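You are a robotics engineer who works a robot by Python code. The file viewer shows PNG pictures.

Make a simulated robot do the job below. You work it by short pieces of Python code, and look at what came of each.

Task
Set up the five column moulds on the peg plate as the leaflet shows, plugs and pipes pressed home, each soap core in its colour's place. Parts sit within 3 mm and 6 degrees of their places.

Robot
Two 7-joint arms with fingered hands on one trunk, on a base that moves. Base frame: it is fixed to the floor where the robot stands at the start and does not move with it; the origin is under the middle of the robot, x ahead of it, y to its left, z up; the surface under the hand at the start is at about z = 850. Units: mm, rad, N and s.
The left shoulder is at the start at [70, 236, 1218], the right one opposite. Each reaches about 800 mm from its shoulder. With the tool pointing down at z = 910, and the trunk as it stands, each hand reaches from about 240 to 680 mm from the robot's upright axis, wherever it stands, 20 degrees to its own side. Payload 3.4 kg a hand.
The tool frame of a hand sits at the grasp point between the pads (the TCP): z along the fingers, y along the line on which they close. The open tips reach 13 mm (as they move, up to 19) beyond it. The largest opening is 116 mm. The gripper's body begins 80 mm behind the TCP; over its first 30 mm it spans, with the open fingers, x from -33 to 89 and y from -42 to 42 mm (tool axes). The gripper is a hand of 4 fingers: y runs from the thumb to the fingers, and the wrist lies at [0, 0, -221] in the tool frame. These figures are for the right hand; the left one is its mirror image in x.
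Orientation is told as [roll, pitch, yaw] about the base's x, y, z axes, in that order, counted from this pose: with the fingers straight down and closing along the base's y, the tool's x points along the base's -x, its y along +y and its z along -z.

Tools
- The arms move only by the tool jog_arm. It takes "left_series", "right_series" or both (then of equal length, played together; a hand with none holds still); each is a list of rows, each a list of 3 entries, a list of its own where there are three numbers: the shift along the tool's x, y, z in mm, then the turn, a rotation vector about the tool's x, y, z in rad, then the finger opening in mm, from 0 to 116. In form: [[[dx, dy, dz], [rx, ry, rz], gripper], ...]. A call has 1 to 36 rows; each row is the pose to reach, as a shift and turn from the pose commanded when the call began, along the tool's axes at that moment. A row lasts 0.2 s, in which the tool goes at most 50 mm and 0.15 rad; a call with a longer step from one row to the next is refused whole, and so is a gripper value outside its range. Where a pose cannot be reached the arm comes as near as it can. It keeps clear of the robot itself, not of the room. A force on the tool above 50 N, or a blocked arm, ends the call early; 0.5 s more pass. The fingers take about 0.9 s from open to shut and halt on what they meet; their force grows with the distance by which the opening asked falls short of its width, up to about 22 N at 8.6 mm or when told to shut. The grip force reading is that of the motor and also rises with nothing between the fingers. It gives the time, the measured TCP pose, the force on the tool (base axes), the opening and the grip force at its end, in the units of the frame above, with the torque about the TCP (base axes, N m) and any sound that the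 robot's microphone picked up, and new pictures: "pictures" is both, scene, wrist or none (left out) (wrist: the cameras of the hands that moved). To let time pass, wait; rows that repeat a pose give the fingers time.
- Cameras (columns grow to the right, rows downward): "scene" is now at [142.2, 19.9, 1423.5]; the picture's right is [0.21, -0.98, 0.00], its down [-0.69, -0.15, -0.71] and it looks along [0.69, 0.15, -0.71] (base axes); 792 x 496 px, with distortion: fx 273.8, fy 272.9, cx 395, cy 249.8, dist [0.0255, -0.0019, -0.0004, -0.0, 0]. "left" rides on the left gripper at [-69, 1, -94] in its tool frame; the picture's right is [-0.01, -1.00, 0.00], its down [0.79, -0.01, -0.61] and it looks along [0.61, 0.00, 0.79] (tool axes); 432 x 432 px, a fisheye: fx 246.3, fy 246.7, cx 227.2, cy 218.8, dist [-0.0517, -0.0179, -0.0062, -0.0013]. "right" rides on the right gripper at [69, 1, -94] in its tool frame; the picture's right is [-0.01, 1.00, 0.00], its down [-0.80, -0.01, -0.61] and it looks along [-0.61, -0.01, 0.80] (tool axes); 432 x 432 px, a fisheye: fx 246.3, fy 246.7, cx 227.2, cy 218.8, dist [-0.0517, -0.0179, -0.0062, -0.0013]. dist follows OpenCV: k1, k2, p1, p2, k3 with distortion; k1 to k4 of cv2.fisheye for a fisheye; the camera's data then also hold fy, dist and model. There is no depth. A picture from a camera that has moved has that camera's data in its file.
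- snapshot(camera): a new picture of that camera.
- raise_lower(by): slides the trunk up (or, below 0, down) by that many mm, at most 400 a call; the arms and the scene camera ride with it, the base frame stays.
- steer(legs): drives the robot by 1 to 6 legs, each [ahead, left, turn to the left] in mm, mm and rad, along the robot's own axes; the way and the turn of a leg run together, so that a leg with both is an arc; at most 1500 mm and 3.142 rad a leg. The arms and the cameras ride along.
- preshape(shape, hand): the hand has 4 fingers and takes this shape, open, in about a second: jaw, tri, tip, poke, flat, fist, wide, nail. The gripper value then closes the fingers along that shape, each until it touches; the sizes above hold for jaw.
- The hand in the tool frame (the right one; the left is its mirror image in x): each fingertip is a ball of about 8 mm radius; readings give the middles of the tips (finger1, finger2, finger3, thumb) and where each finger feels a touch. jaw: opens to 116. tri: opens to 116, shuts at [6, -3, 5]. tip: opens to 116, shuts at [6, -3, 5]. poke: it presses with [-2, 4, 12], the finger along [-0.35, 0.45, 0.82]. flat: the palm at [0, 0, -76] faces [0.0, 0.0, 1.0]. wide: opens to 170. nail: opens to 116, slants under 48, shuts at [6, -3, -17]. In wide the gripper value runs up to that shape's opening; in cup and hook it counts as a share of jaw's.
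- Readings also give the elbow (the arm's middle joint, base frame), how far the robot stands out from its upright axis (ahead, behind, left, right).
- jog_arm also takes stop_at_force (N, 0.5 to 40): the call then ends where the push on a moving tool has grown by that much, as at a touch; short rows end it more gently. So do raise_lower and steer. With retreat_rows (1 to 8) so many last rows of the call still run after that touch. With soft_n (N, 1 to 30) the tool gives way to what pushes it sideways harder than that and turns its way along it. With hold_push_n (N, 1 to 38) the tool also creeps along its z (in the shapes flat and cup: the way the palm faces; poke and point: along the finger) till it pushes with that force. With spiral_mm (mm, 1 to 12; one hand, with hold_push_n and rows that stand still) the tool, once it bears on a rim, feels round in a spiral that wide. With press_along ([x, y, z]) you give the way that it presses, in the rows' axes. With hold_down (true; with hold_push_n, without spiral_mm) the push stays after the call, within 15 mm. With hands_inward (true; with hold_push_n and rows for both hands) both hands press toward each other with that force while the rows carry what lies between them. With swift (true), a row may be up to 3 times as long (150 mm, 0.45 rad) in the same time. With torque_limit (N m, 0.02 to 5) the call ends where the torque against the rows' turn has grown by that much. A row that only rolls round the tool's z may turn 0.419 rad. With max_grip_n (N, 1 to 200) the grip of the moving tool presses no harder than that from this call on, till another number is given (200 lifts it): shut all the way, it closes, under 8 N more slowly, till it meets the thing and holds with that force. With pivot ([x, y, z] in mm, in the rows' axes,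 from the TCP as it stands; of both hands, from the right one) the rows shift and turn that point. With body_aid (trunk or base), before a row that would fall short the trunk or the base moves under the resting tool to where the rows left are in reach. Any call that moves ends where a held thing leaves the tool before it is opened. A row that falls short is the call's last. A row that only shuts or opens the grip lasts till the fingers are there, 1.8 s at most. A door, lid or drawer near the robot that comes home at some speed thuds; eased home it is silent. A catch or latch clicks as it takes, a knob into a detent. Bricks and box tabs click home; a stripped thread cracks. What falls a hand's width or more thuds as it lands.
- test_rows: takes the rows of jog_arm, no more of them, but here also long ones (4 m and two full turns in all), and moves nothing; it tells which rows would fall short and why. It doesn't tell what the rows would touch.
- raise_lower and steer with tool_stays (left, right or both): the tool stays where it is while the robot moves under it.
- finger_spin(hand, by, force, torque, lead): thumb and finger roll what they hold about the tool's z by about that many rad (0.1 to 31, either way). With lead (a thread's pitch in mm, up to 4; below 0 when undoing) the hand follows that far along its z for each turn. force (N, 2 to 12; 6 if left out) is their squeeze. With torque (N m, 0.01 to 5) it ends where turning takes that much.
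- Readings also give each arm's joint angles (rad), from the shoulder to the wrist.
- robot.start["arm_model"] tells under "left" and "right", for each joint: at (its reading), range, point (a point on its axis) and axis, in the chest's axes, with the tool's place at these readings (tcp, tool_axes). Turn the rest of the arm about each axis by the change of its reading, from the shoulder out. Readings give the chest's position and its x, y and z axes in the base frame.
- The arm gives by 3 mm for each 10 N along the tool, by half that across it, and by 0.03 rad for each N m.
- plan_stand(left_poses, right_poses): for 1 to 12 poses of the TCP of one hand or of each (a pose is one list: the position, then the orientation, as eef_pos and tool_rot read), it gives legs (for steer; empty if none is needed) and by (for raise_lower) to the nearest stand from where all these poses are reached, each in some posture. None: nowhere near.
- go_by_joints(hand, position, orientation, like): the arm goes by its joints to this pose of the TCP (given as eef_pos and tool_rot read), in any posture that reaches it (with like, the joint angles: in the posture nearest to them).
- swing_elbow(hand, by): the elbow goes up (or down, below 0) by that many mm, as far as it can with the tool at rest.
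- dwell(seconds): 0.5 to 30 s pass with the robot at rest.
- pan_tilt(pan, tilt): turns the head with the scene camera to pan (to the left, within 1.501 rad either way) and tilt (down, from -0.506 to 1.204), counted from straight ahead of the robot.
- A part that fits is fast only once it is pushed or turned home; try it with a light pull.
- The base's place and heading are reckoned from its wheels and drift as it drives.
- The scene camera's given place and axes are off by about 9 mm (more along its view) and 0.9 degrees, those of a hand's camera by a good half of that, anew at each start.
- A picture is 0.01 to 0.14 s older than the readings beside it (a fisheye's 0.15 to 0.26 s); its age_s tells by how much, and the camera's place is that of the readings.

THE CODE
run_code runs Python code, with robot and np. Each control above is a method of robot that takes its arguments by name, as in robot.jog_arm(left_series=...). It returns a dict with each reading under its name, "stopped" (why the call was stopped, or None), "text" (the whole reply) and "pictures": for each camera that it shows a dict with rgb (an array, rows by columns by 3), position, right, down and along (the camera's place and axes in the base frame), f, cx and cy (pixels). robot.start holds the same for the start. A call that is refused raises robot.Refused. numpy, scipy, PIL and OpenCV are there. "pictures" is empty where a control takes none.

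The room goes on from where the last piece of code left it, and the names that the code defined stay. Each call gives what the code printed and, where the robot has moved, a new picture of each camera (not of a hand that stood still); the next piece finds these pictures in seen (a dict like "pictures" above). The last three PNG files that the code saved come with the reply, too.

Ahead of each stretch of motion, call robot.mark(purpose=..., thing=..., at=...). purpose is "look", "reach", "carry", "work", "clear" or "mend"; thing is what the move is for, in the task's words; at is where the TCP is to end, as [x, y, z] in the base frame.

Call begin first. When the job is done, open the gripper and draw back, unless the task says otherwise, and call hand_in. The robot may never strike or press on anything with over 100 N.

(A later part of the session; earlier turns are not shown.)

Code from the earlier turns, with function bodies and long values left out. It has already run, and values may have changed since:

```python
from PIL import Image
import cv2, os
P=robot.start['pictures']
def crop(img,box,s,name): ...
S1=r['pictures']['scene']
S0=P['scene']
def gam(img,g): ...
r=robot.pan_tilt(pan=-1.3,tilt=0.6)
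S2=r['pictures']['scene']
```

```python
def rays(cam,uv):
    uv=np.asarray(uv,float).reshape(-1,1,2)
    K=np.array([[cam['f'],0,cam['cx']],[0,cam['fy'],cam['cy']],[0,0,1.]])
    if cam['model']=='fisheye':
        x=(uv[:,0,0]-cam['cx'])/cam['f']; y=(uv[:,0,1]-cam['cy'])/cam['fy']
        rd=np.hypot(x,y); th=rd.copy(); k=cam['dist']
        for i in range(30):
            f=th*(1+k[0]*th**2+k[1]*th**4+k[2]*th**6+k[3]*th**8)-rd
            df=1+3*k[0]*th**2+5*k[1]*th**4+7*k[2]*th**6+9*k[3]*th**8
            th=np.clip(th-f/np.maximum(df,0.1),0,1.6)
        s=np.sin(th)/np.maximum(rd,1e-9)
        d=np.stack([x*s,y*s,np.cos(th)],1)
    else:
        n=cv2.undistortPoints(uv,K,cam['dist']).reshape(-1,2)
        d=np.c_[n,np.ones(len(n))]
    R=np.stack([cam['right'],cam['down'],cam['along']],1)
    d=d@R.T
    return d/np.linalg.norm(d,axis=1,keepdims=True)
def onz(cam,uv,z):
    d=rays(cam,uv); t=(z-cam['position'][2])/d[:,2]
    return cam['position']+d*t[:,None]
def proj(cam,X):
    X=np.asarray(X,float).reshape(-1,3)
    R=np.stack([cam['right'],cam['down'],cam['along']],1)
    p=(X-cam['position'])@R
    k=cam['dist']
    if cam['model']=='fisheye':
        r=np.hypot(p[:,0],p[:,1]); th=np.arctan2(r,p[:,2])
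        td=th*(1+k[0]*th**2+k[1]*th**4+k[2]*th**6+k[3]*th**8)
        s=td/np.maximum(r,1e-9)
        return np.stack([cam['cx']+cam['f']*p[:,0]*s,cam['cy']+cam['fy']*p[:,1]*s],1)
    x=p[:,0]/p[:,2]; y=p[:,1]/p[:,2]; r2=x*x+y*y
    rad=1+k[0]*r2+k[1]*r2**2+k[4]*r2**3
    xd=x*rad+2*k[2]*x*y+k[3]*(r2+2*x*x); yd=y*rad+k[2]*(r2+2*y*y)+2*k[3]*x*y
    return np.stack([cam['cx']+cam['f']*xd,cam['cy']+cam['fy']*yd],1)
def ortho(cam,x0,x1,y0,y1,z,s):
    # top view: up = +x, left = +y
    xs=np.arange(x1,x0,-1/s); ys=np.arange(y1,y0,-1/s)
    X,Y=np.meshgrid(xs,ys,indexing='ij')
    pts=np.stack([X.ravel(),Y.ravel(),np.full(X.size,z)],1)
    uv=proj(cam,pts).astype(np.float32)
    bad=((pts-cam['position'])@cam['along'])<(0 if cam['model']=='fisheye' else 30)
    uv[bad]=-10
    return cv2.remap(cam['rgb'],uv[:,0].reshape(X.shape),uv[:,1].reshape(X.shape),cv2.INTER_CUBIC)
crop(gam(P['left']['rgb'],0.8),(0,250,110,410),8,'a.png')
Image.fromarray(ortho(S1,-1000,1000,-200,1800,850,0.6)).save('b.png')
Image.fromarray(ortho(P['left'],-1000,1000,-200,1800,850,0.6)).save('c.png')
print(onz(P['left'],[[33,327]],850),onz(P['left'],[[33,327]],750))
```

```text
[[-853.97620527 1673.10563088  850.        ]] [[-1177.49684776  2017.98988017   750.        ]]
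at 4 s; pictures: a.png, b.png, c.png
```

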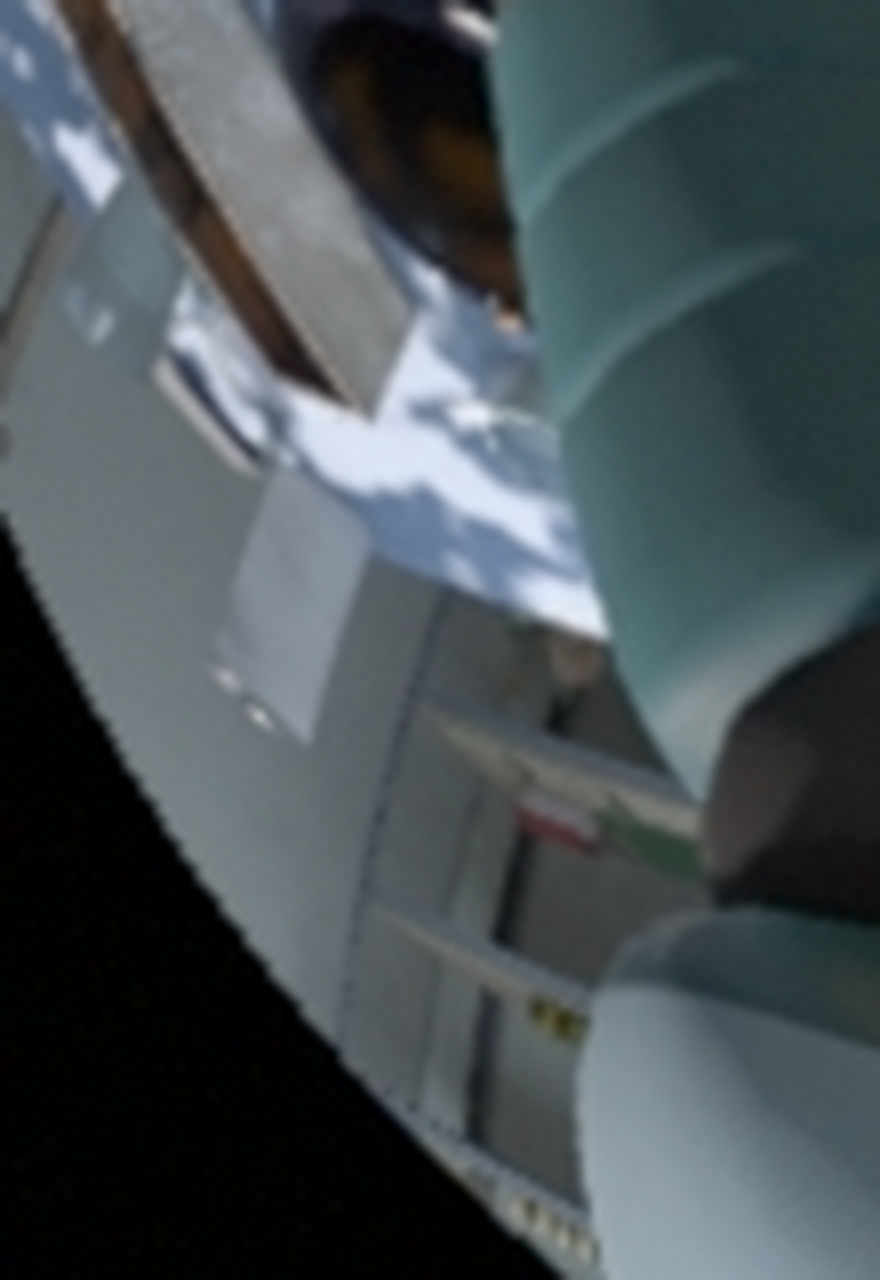

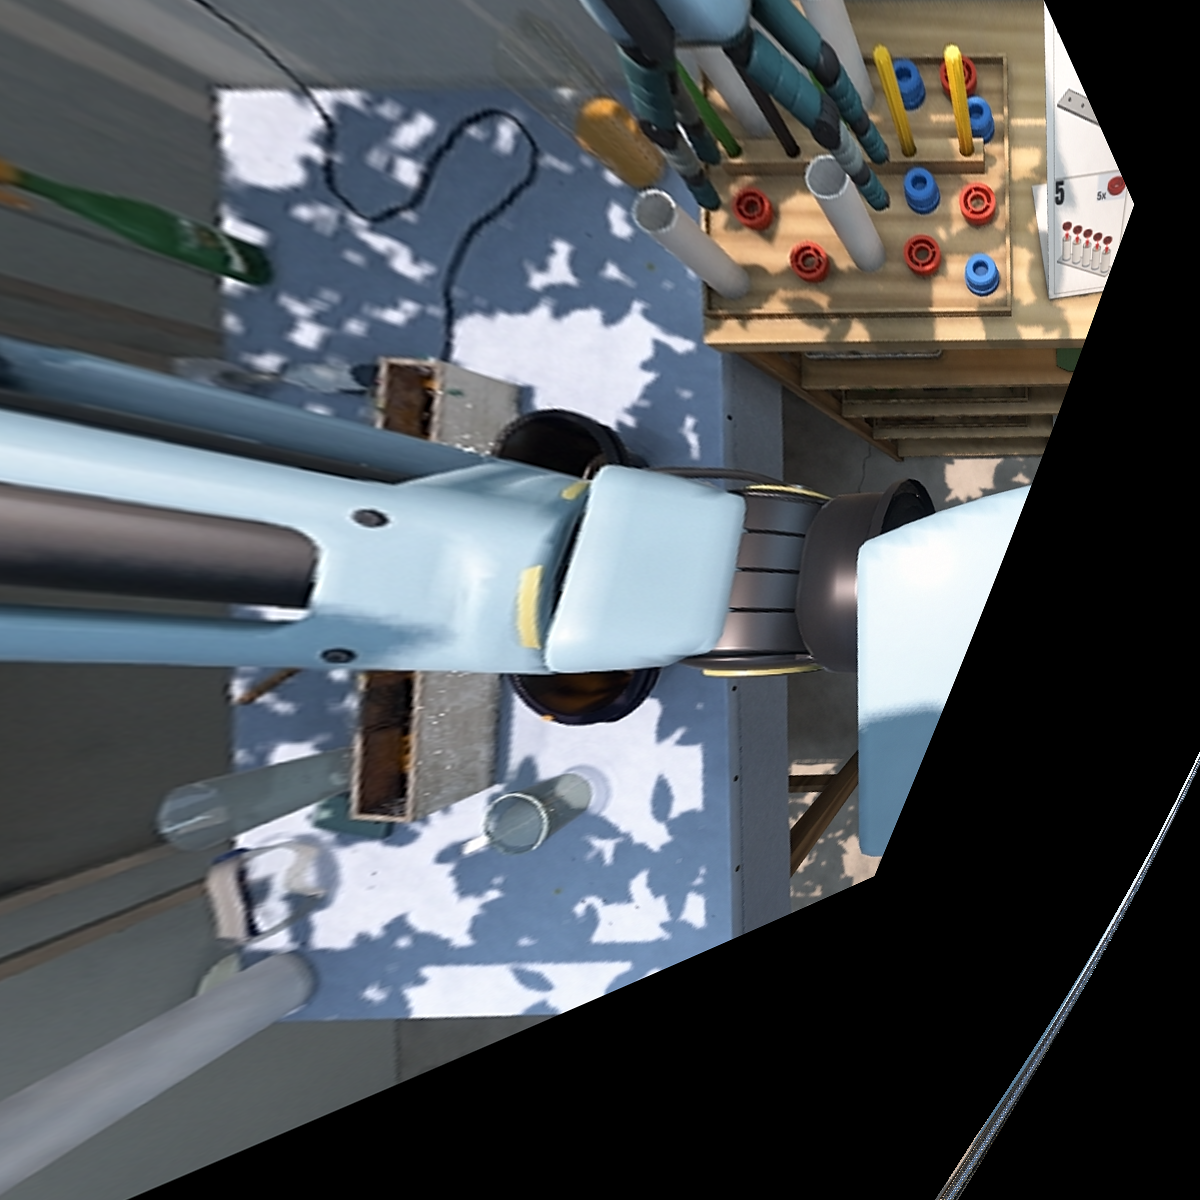

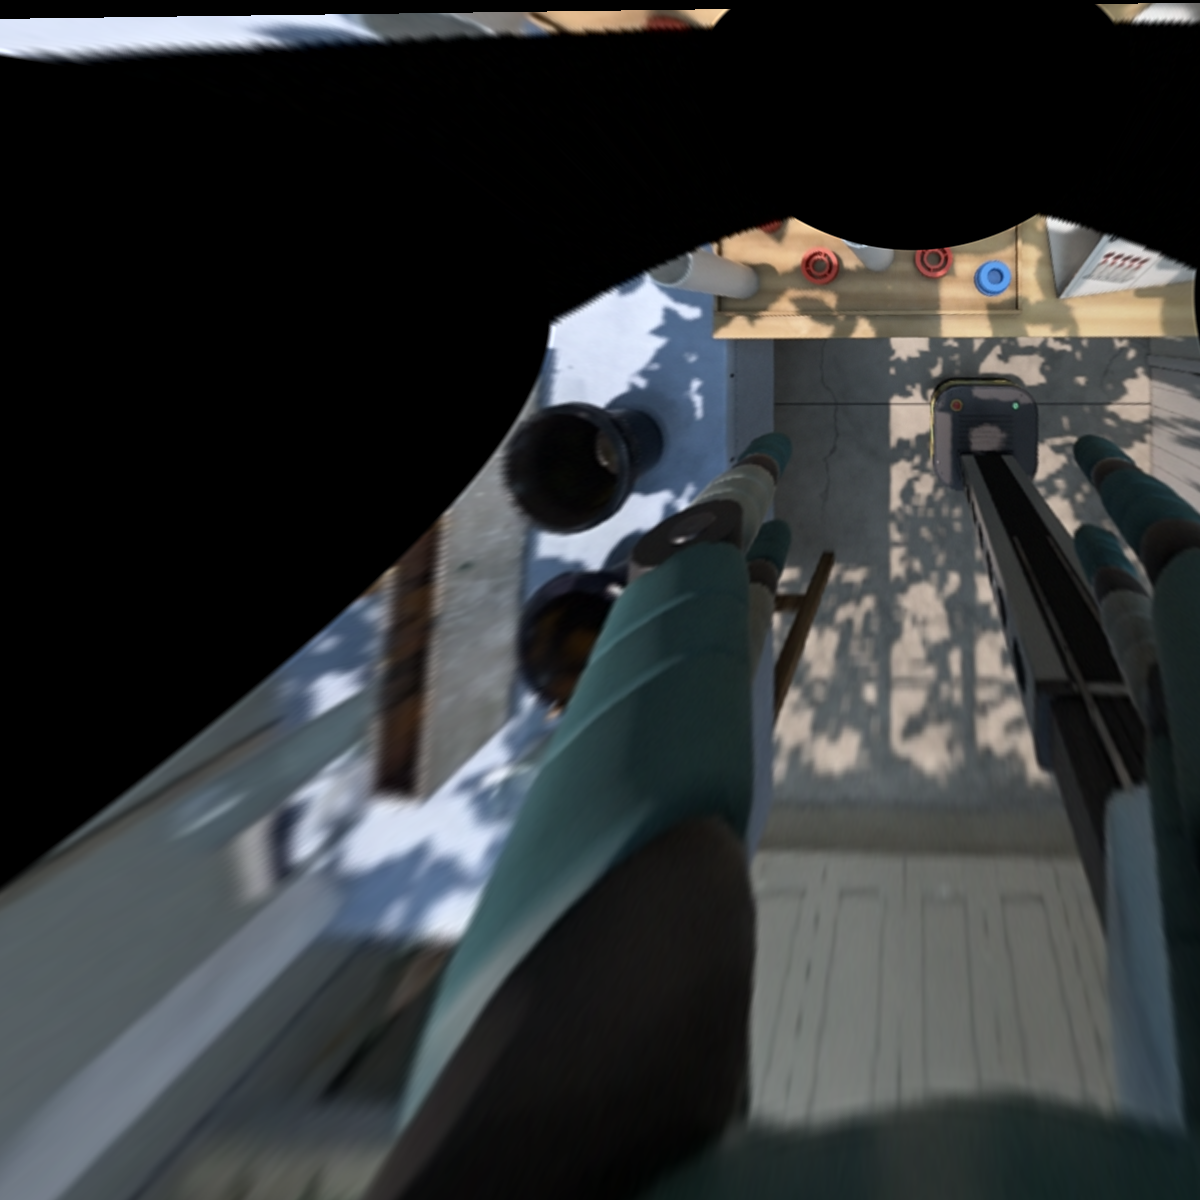

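```python
robot.mark(purpose="look", thing="peg plate", at=[388,273,1160])
r=robot.pan_tilt(pan=0.0,tilt=0.1)
S3=r['pictures']['scene']
crop(S3['rgb'],(0,0,792,496),2,'a.png')
```

```text
at 6 s; pictures: scene, a.png
```

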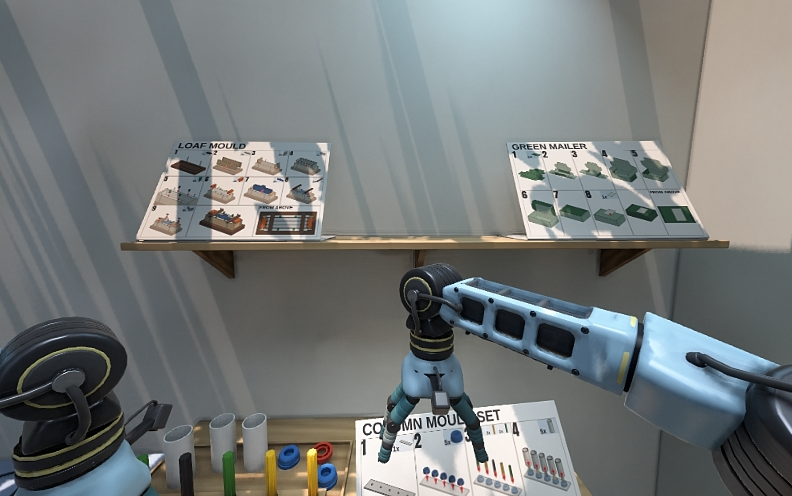

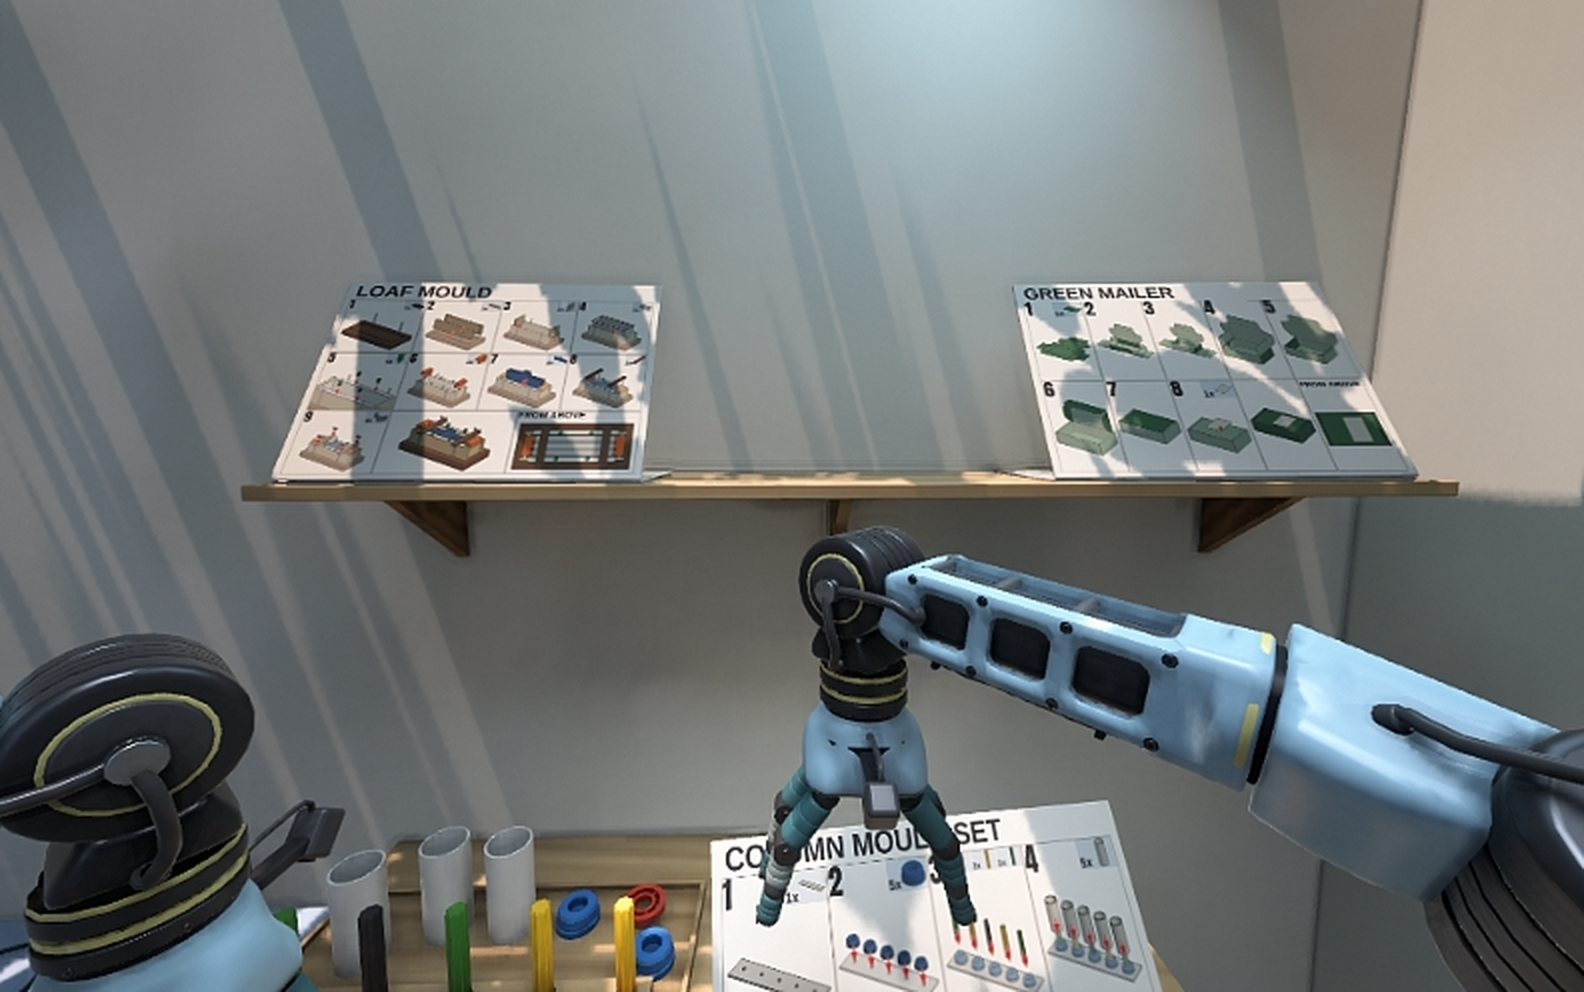

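```python
print(S3['position'],S1['position'])
robot.mark(purpose="look", thing="peg plate", at=[388,273,1160])
r=robot.pan_tilt(pan=1.5,tilt=0.3)
S4=r['pictures']['scene']
crop(S4['rgb'],(0,0,792,496),2,'a.png')
print(onz(P['left'],[[220,328],[220,340],[290,115],[290,200]],0))
crop(gam(S0['rgb'],0.5),(400,330,570,440),8,'b.png')
```

```text
[1.587e+02 1.400e+00 1.493e+03] [  86.3   85.6 1423.6]
[[-2003.46828793   323.83179419     0.        ]
 [-2345.84095238   328.38463704     0.        ]
 [  187.29174404   -59.85400203     0.        ]
 [ -348.17837631  -127.49361747     0.        ]]
at 8 s; pictures: scene, a.png, b.png
```

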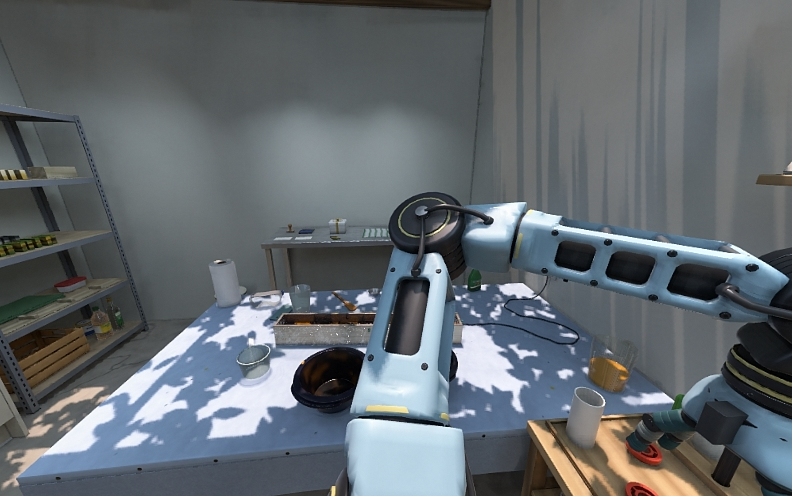

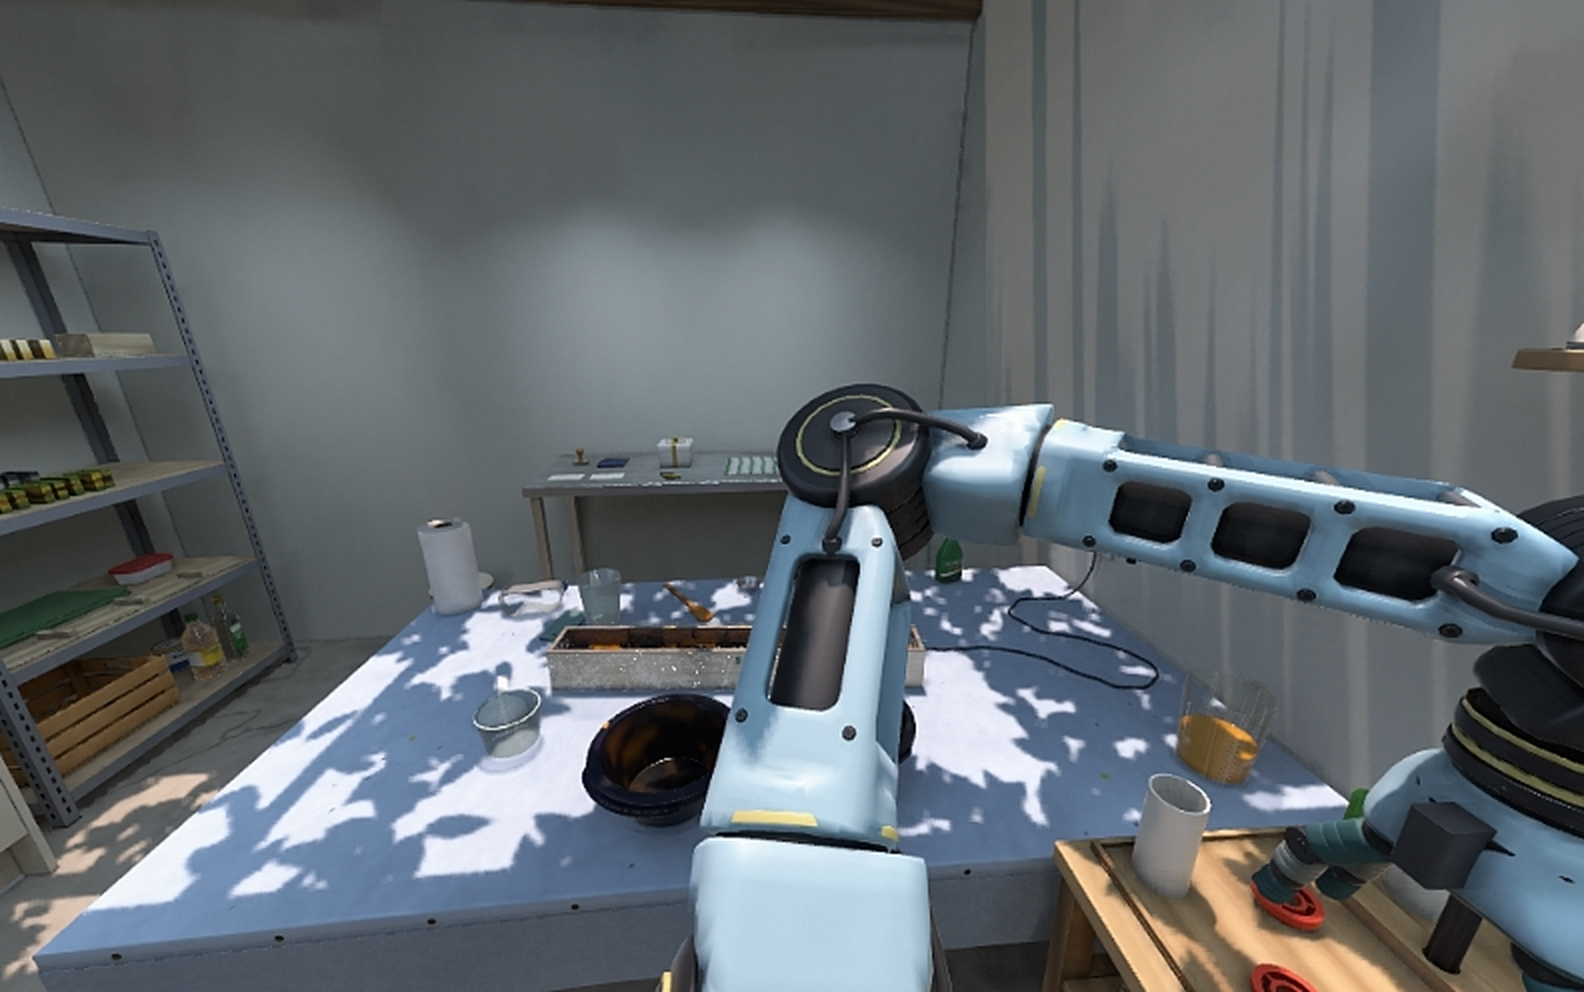

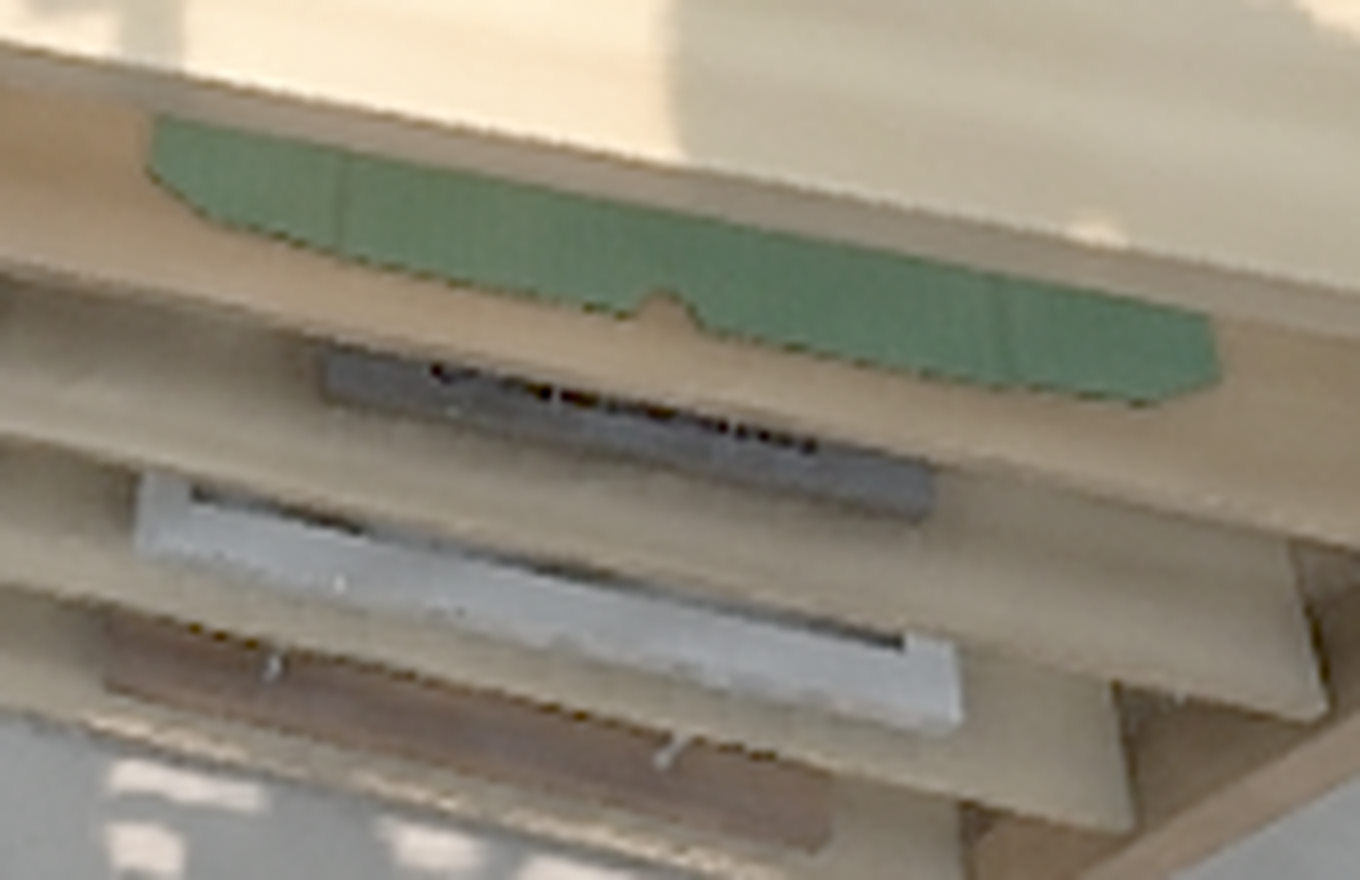

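```python
def tri(obs):
    A=np.zeros((3,3)); b=np.zeros(3); L=[]
    for cam,uv in obs:
        d=rays(cam,[uv])[0]; M=np.eye(3)-np.outer(d,d); A+=M; b+=M@cam['position']; L.append((M,cam['position']))
    X=np.linalg.solve(A,b)
    return X,[float(np.linalg.norm(M@(X-p))) for M,p in L]
np.set_printoptions(precision=1,suppress=True,linewidth=150)
print('top left',tri([(S0,(417,183)),(S3,(355.5,420)),(P['right'],(431-(80+65/4),431-(120+165/4)))]))
print('top right',tri([(S0,(627,188)),(S3,(555,401)),(S2,(95,274))]))
print('bottom',onz(S0,[(411.5,311),(593,320.5)],850))
print('rack corners',onz(S0,[(181,296),(669,385),(285,179),(416,192)],850))
Image.fromarray(ortho(S0,350,1050,-600,700,850,1.1)).save('a.png')
Image.fromarray(ortho(P['right'],350,1050,-600,700,850,1.1)).save('b.png')
Image.fromarray(ortho(S3,350,1050,-600,700,850,1.1)).save('c.png')
```

```text
top left (array([ 681. ,   82.1, 1092.2]), [1.402764381890429, 1.6461914196073362, 0.515772209836387])
top right (array([ 693.1, -325.5, 1124.4]), [0.2629850500074456, 1.2733909432864963, 1.0121927158612025])
bottom [[ 504.2   55.3  850. ]
 [ 567.9 -360.8  850. ]]
rack corners [[ 430.4  626.2  850. ]
 [ 446.3 -460.6  850. ]
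 [ 997.9  644.   850. ]
 [1015.9  123.6  850. ]]
at 8 s; pictures: a.png, b.png, c.png
```

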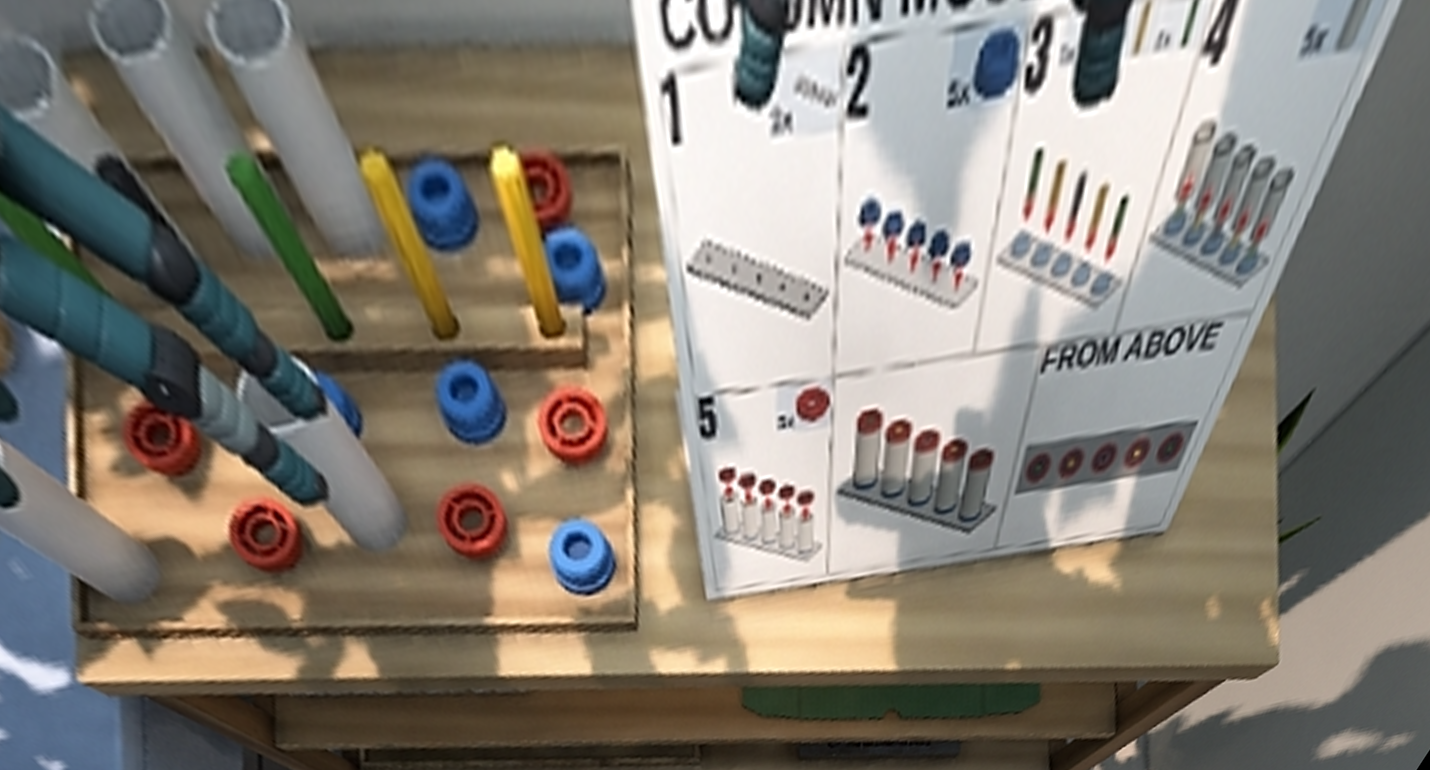

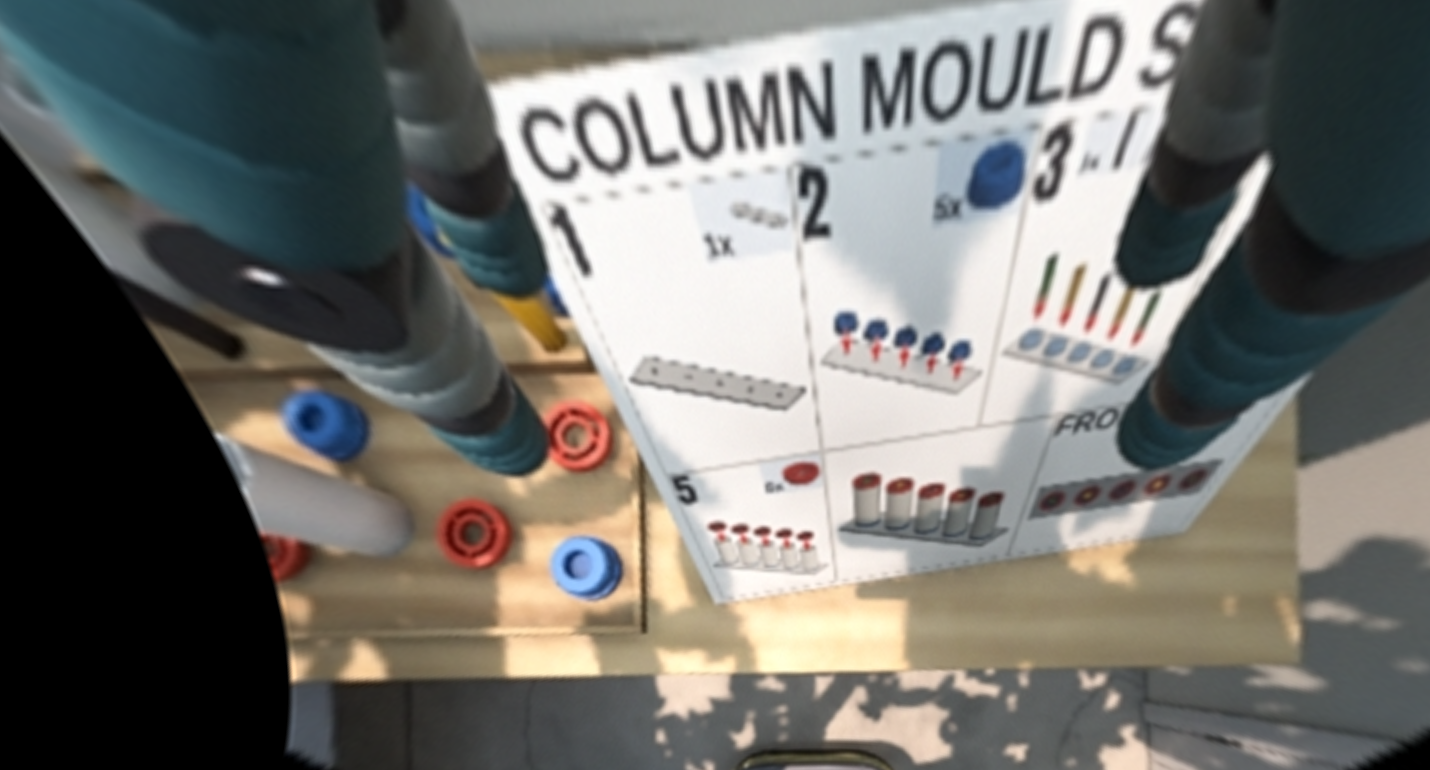

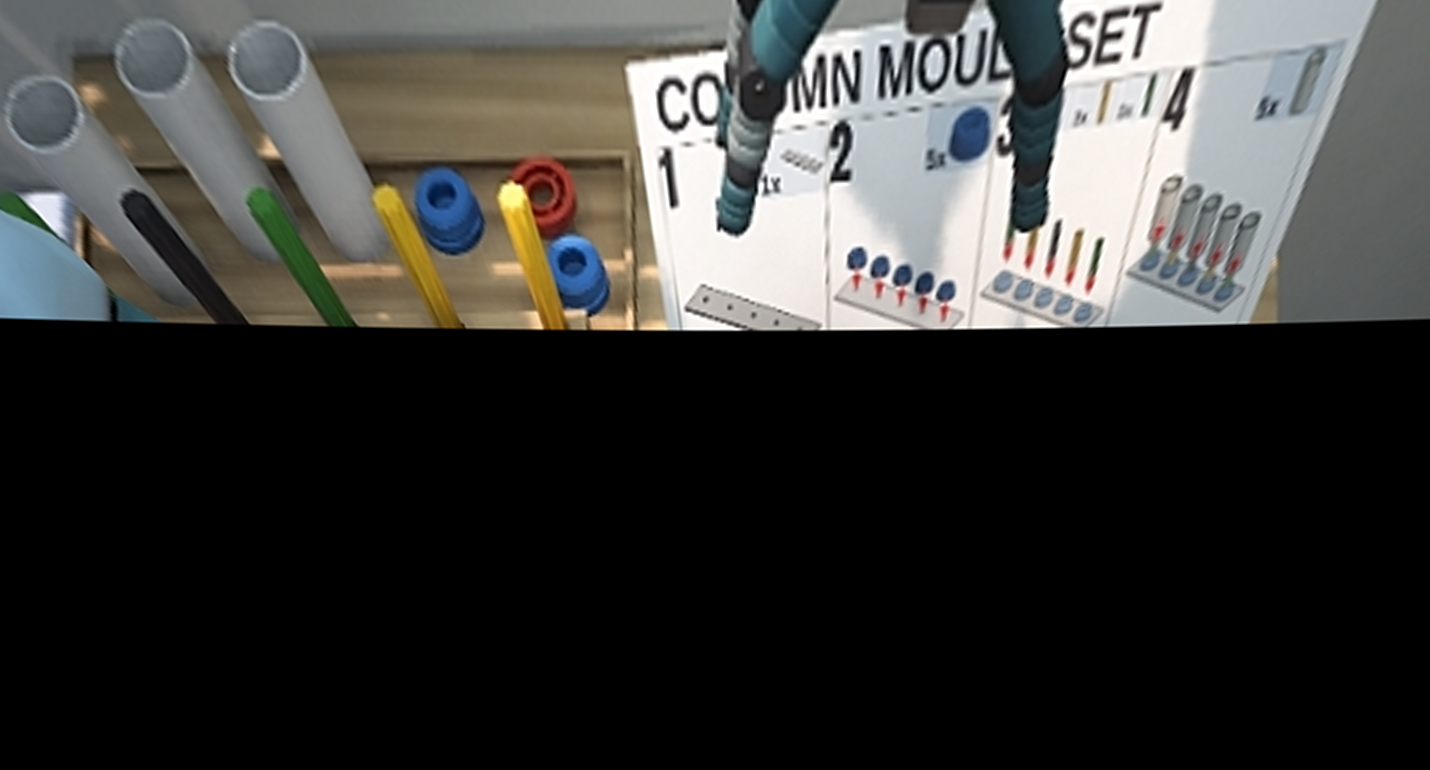

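```python
from scipy.spatial.transform import Rotation as Ro, Slerp
R0=np.diag([-1.,1,-1])
def RPY(r,p,y): return Ro.from_euler('xyz',[r,p,y]).as_matrix()@R0
def toRPY(R): return Ro.from_matrix(R@R0.T).as_euler('xyz')
ST={'r':r}
def upd(r):
    ST['r']=r; return r
def pose(h,r=None):
    r=r or ST['r']
    return np.array(r[h+'_eef_pos'],float),RPY(*r[h+'_tool_rot'])
GR={'left':116.,'right':116.}
def rel(p0,Rr0,p,R,g):
    return [list(map(float,Rr0.T@(np.asarray(p,float)-p0))),list(map(float,Ro.from_matrix(Rr0.T@R).as_rotvec())),float(g)]
def path(p0,Rr0,g0,wps,v=40,w=0.13,blend=25,ease=True,nmin=1):
    """wps: list of (pos,R or None,grip or None) -> list of absolute (p,R,g), smooth"""
    Ps=[np.array(p0,float)];Rs=[Rr0];Gs=[g0]
    for p,R,g in wps:
        Ps.append(np.array(p,float));Rs.append(Rs[-1] if R is None else R);Gs.append(Gs[-1] if g is None else g)
    cost=[max(np.linalg.norm(Ps[i+1]-Ps[i])/v,Ro.from_matrix(Rs[i].T@Rs[i+1]).magnitude()/w,1e-3) for i in range(len(wps))]
    T=np.r_[0,np.cumsum(cost)]
    sl=Slerp(T,Ro.from_matrix(np.array(Rs)))
    Ps=np.array(Ps)
    tot=T[-1]
    if ease and tot>1.5:
        n=max(int(np.ceil(tot+1.0)),nmin); st=np.ones(n); st[0]=0.55; st[-1]=0.4
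    else:
        n=max(int(np.ceil(tot)),nmin); st=np.ones(n)
    ts=np.cumsum(st)/st.sum()*tot
    out=[]
    for t in ts:
        t=min(t,tot)
        b=min(blend/v,t,tot-t)
        tt=np.linspace(t-b,t+b,9)
        p=np.array([np.interp(tt,T,Ps[:,k]).mean() for k in range(3)])
        out.append((p,sl(t).as_matrix(),float(np.interp(t,T,Gs))))
    return out
def rows_for(h,wps,**k):
    p0,Rr0=pose(h)
    return [rel(p0,Rr0,*q) for q in path(p0,Rr0,GR[h],wps,**k)]
def brief(r,h):
    print(h,'pos',r[h+'_eef_pos'],'rot',r[h+'_tool_rot'],'F',r[h+'_wrist_force'],'M',r[h+'_moment'],'w',r[h+'_grip_width'],'ff',r[h+'_finger_force'],'stop',r['stopped'])
rows=rows_for('left',[((690,230,1215),RPY(0,-0.6,0),116)])
print(len(rows)); t=robot.test_rows(left_series=rows); print(t['text'])
```

```text
9
left hand would fall short: row 9 (row 9: joint 1, 2 at its end (1 is at the shoulder); short by 10.0 mm and 0.017 rad; another posture of the arm reaches the last pose; with body_aid the robot looks for a place from which the rows are in reach)
left fingertips at the last pose, as now bent (base frame): [[708.0, 296.0, 1224.0], [677.0, 296.0, 1202.0], [677.0, 164.0, 1202.0], [708.0, 164.0, 1224.0]]
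at 8 s; pictures: scene
```

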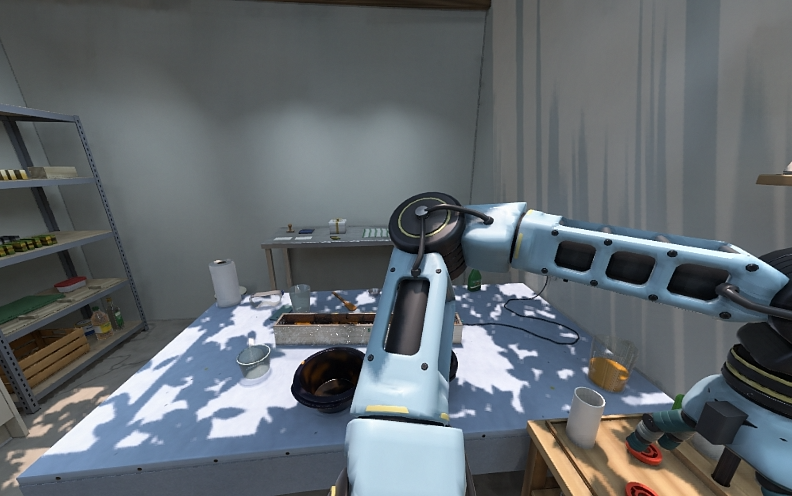

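```python
from scipy.optimize import least_squares
AM=robot.start['arm_model']
def fk(h,q,full=False):
    m=AM[h]; R=np.eye(3); t=np.zeros(3); pts=[]
    for i in range(7):
        a=np.array(m['axis'][i]); a=a/np.linalg.norm(a); p=np.array(m['point'][i])
        pts.append(R@p+t)
        Ri=Ro.from_rotvec(a*(q[i]-m['at'][i])).as_matrix()
        t=R@(p-Ri@p)+t; R=R@Ri
    tcp=R@np.array(m['tcp'])+t; Rt=R@np.array(m['tool_axes']).T
    return (tcp,Rt,np.array(pts)) if full else (tcp,Rt)
def chest(r=None):
    r=r or ST['r']; return np.array(r['chest position']),np.array(r['chest axes']).T
def ik(h,p,R,q0,ch=None,wc=0.0):
    c,C=ch or chest()
    pc=C.T@(np.array(p,float)-c); Rc=C.T@R
    rg=np.array(AM[h]['range']); mid=rg.mean(1); half=(rg[:,1]-rg[:,0])/2
    def f(q):
        t,Rt=fk(h,q)
        return np.r_[(t-pc),300*Ro.from_matrix(Rc.T@Rt).as_rotvec(),0.3*(q-q0),wc*((q-mid)/half)**3]
    s=least_squares(f,np.clip(q0,rg[:,0]+1e-3,rg[:,1]-1e-3),bounds=(rg[:,0],rg[:,1]))
    return s.x,np.linalg.norm(s.fun[:6])
np.set_printoptions(precision=2,suppress=True,linewidth=170)
for h in ['left','right']:
    q=np.array(r[h+'_joint angles']); t,Rt,pts=fk(h,q,True); c,C=chest()
    print(h,C@t+c,r[h+'_eef_pos'],np.linalg.norm(pts[3]-pts[1]),np.linalg.norm(pts[5]-pts[3]))
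rng=np.random.default_rng(0)
def allik(h,p,R,n=20,ch=None):
    rg=np.array(AM[h]['range']); out=[]
    for i in range(n):
        q,e=ik(h,p,R,rng.uniform(rg[:,0],rg[:,1]),ch,wc=3.0)
        if e<2:
            c,C=ch or chest()
            out.append((np.min(np.minimum(q-rg[:,0],rg[:,1]-q)),q,C@fk(h,q,True)[2][3]+c))
    out.sort(key=lambda a:-a[0]); return out
for o in allik('left',(690,230,1215),RPY(0,-0.6,0)): print(round(o[0],2),o[1],o[2])
print()
for o in allik('left',(600,250,900),RPY(0,0,0)): print(round(o[0],2),o[1],o[2])
```

```text
left [ 385.06  272.72 1161.77] [387.9, 272.9, 1159.9] 274.9562486265976 304.76464698927333
right [ 521.22  -54.66 1188.04] [524.6, -54.1, 1186.5] 275.008906978705 304.8740886070608
0.67 [ 1.94  0.55 -1.61  1.06 -1.67  1.33 -1.04] [ 301.66  354.07 1307.44]
0.67 [ 1.94  0.55 -1.61  1.06 -1.67  1.34 -1.04] [ 301.93  354.1  1306.68]
0.67 [ 1.93  0.55 -1.6   1.06 -1.68  1.34 -1.04] [ 302.12  354.11 1306.15]
0.67 [ 1.93  0.55 -1.6   1.06 -1.68  1.34 -1.04] [ 302.13  354.11 1306.13]
0.66 [ 1.92  0.55 -1.58  1.06 -1.69  1.34 -1.04] [ 302.69  354.14 1304.59]
0.64 [ 1.89  0.55 -1.52  1.06 -1.73  1.37 -1.05] [ 304.81  354.05 1298.69]
0.61 [ 1.86  0.54 -1.46  1.06  1.36 -1.39  2.09] [ 307.05  353.48 1292.63]
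0.6 [ 1.84  0.54 -1.43  1.06  1.34 -1.41  2.09] [ 308.11  353.14 1289.68]
0.08 [ 1.44 -0.32  0.54  1.06  2.54  1.73 -1.84] [ 334.33  163.61 1209.98]
0.0 [ 2.33 -0.4   2.43  1.06 -2.17 -0.99  1.16] [ 272.41  147.05 1381.44]
0.0 [ 2.33 -0.4   2.43  1.06 -2.17 -0.99  1.16] [ 272.41  147.05 1381.44]

0.61 [ 1.4   0.52 -1.6   0.95 -1.62  1.39 -1.14] [ 316.86  348.43 1176.48]
0.57 [ 1.35  0.52 -1.49  0.95  1.44 -1.43  2.  ] [ 315.1   348.09 1166.56]
0.57 [ 1.34  0.52 -1.47  0.95  1.42 -1.44  2.  ] [ 314.79  347.95 1164.82]
0.56 [ 1.33  0.52 -1.45  0.95  1.4  -1.45  1.99] [ 314.45  347.77 1162.97]
0.54 [ 1.31  0.52 -1.41  0.95  1.37 -1.46  1.99] [ 313.82  347.35 1159.48]
0.53 [ 1.3   0.52 -1.37  0.95  1.34 -1.48  1.99] [ 313.18  346.78 1155.88]
0.08 [ 1.03 -0.32  0.73  0.95  2.36  1.71 -1.91] [ 307.36  167.95 1099.64]
at 8 s; pictures: none, as the robot has not moved
```

```python
q0=np.array(r['left_joint angles']); q1=np.array([1.94,0.55,-1.61,1.06,-1.67,1.33,-1.04])
c,C=chest()
for s in np.linspace(0,1,11):
    t,Rt,pts=fk('left',q0+s*(q1-q0),True)
    print(round(s,1),C@t+c,toRPY(C@Rt),C@pts[3]+c,C@pts[5]+c)
```

```text
0.0 [ 385.06  272.72 1161.77] [ 0. -0.  0.] [ 132.59  443.97 1388.1 ] [ 384.65  272.72 1383.17]
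0.1 [ 411.25  338.19 1181.38] [-0.14 -0.13  0.21] [  97.22  473.55 1355.59] [ 377.75  362.6  1398.87]
0.2 [ 428.61  393.15 1180.7 ] [-0.3  -0.18  0.39] [  78.47  494.95 1312.47] [ 368.28  439.33 1388.66]
0.3 [ 448.14  427.28 1162.1 ] [-0.45 -0.19  0.51] [  79.16  507.19 1266.28] [ 369.37  493.15 1358.26]
0.4 [ 476.62  435.02 1134.83] [-0.56 -0.16  0.56] [  98.81  509.81 1225.07] [ 388.27  518.08 1320.07]
0.5 [ 514.31  416.81 1110.14] [-0.62 -0.15  0.55] [ 133.76  502.81 1196.03] [ 424.11  512.75 1288.13]
0.6 [ 556.56  378.86 1096.72] [-0.63 -0.16  0.49] [ 177.85  486.73 1184.21] [ 469.3   480.31 1273.1 ]
0.7 [ 597.68  331.37 1098.77] [-0.58 -0.22  0.4 ] [ 223.53  462.52 1191.76] [ 513.29  427.51 1279.48]
0.8 [ 634.31  285.7  1117.71] [-0.46 -0.32  0.29] [ 263.21  431.48 1217.68] [ 546.81  363.01 1305.82]
0.9 [ 665.73  251.09 1155.51] [-0.28 -0.45  0.16] [ 290.51  395.12 1258.15] [ 564.41  295.54 1347.29]
1.0 [ 690.87  232.04 1217.02] [-0.   -0.61  0.01] [ 301.17  355.03 1307.44] [ 564.62  232.09 1398.89]
at 8 s; pictures: none, as the robot has not moved
```

```python
robot.mark(purpose="look", thing="peg plate", at=[690,230,1215])
r=upd(robot.go_by_joints(hand='left',position=[690,230,1215],orientation=[0,-0.6,0],like=list(q1)))
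brief(r,'left'); print(r['left_joint angles'])
L1=robot.snapshot(camera='left')['pictures']['left']
crop(L1['rgb'],(0,0,432,432),3,'a.png')
```

```text
left pos [688.8, 229.2, 1215.3] rot [-0.003, -0.597, 0.004] F [-0.8, -0.5, 0.3] M [0.0, -0.01, 0.04] w 115.9 ff 0.1 stop None
[1.93, 0.564, -1.583, 1.093, -1.688, 1.353, -1.025]
at 13 s; pictures: scene, left, a.png
```

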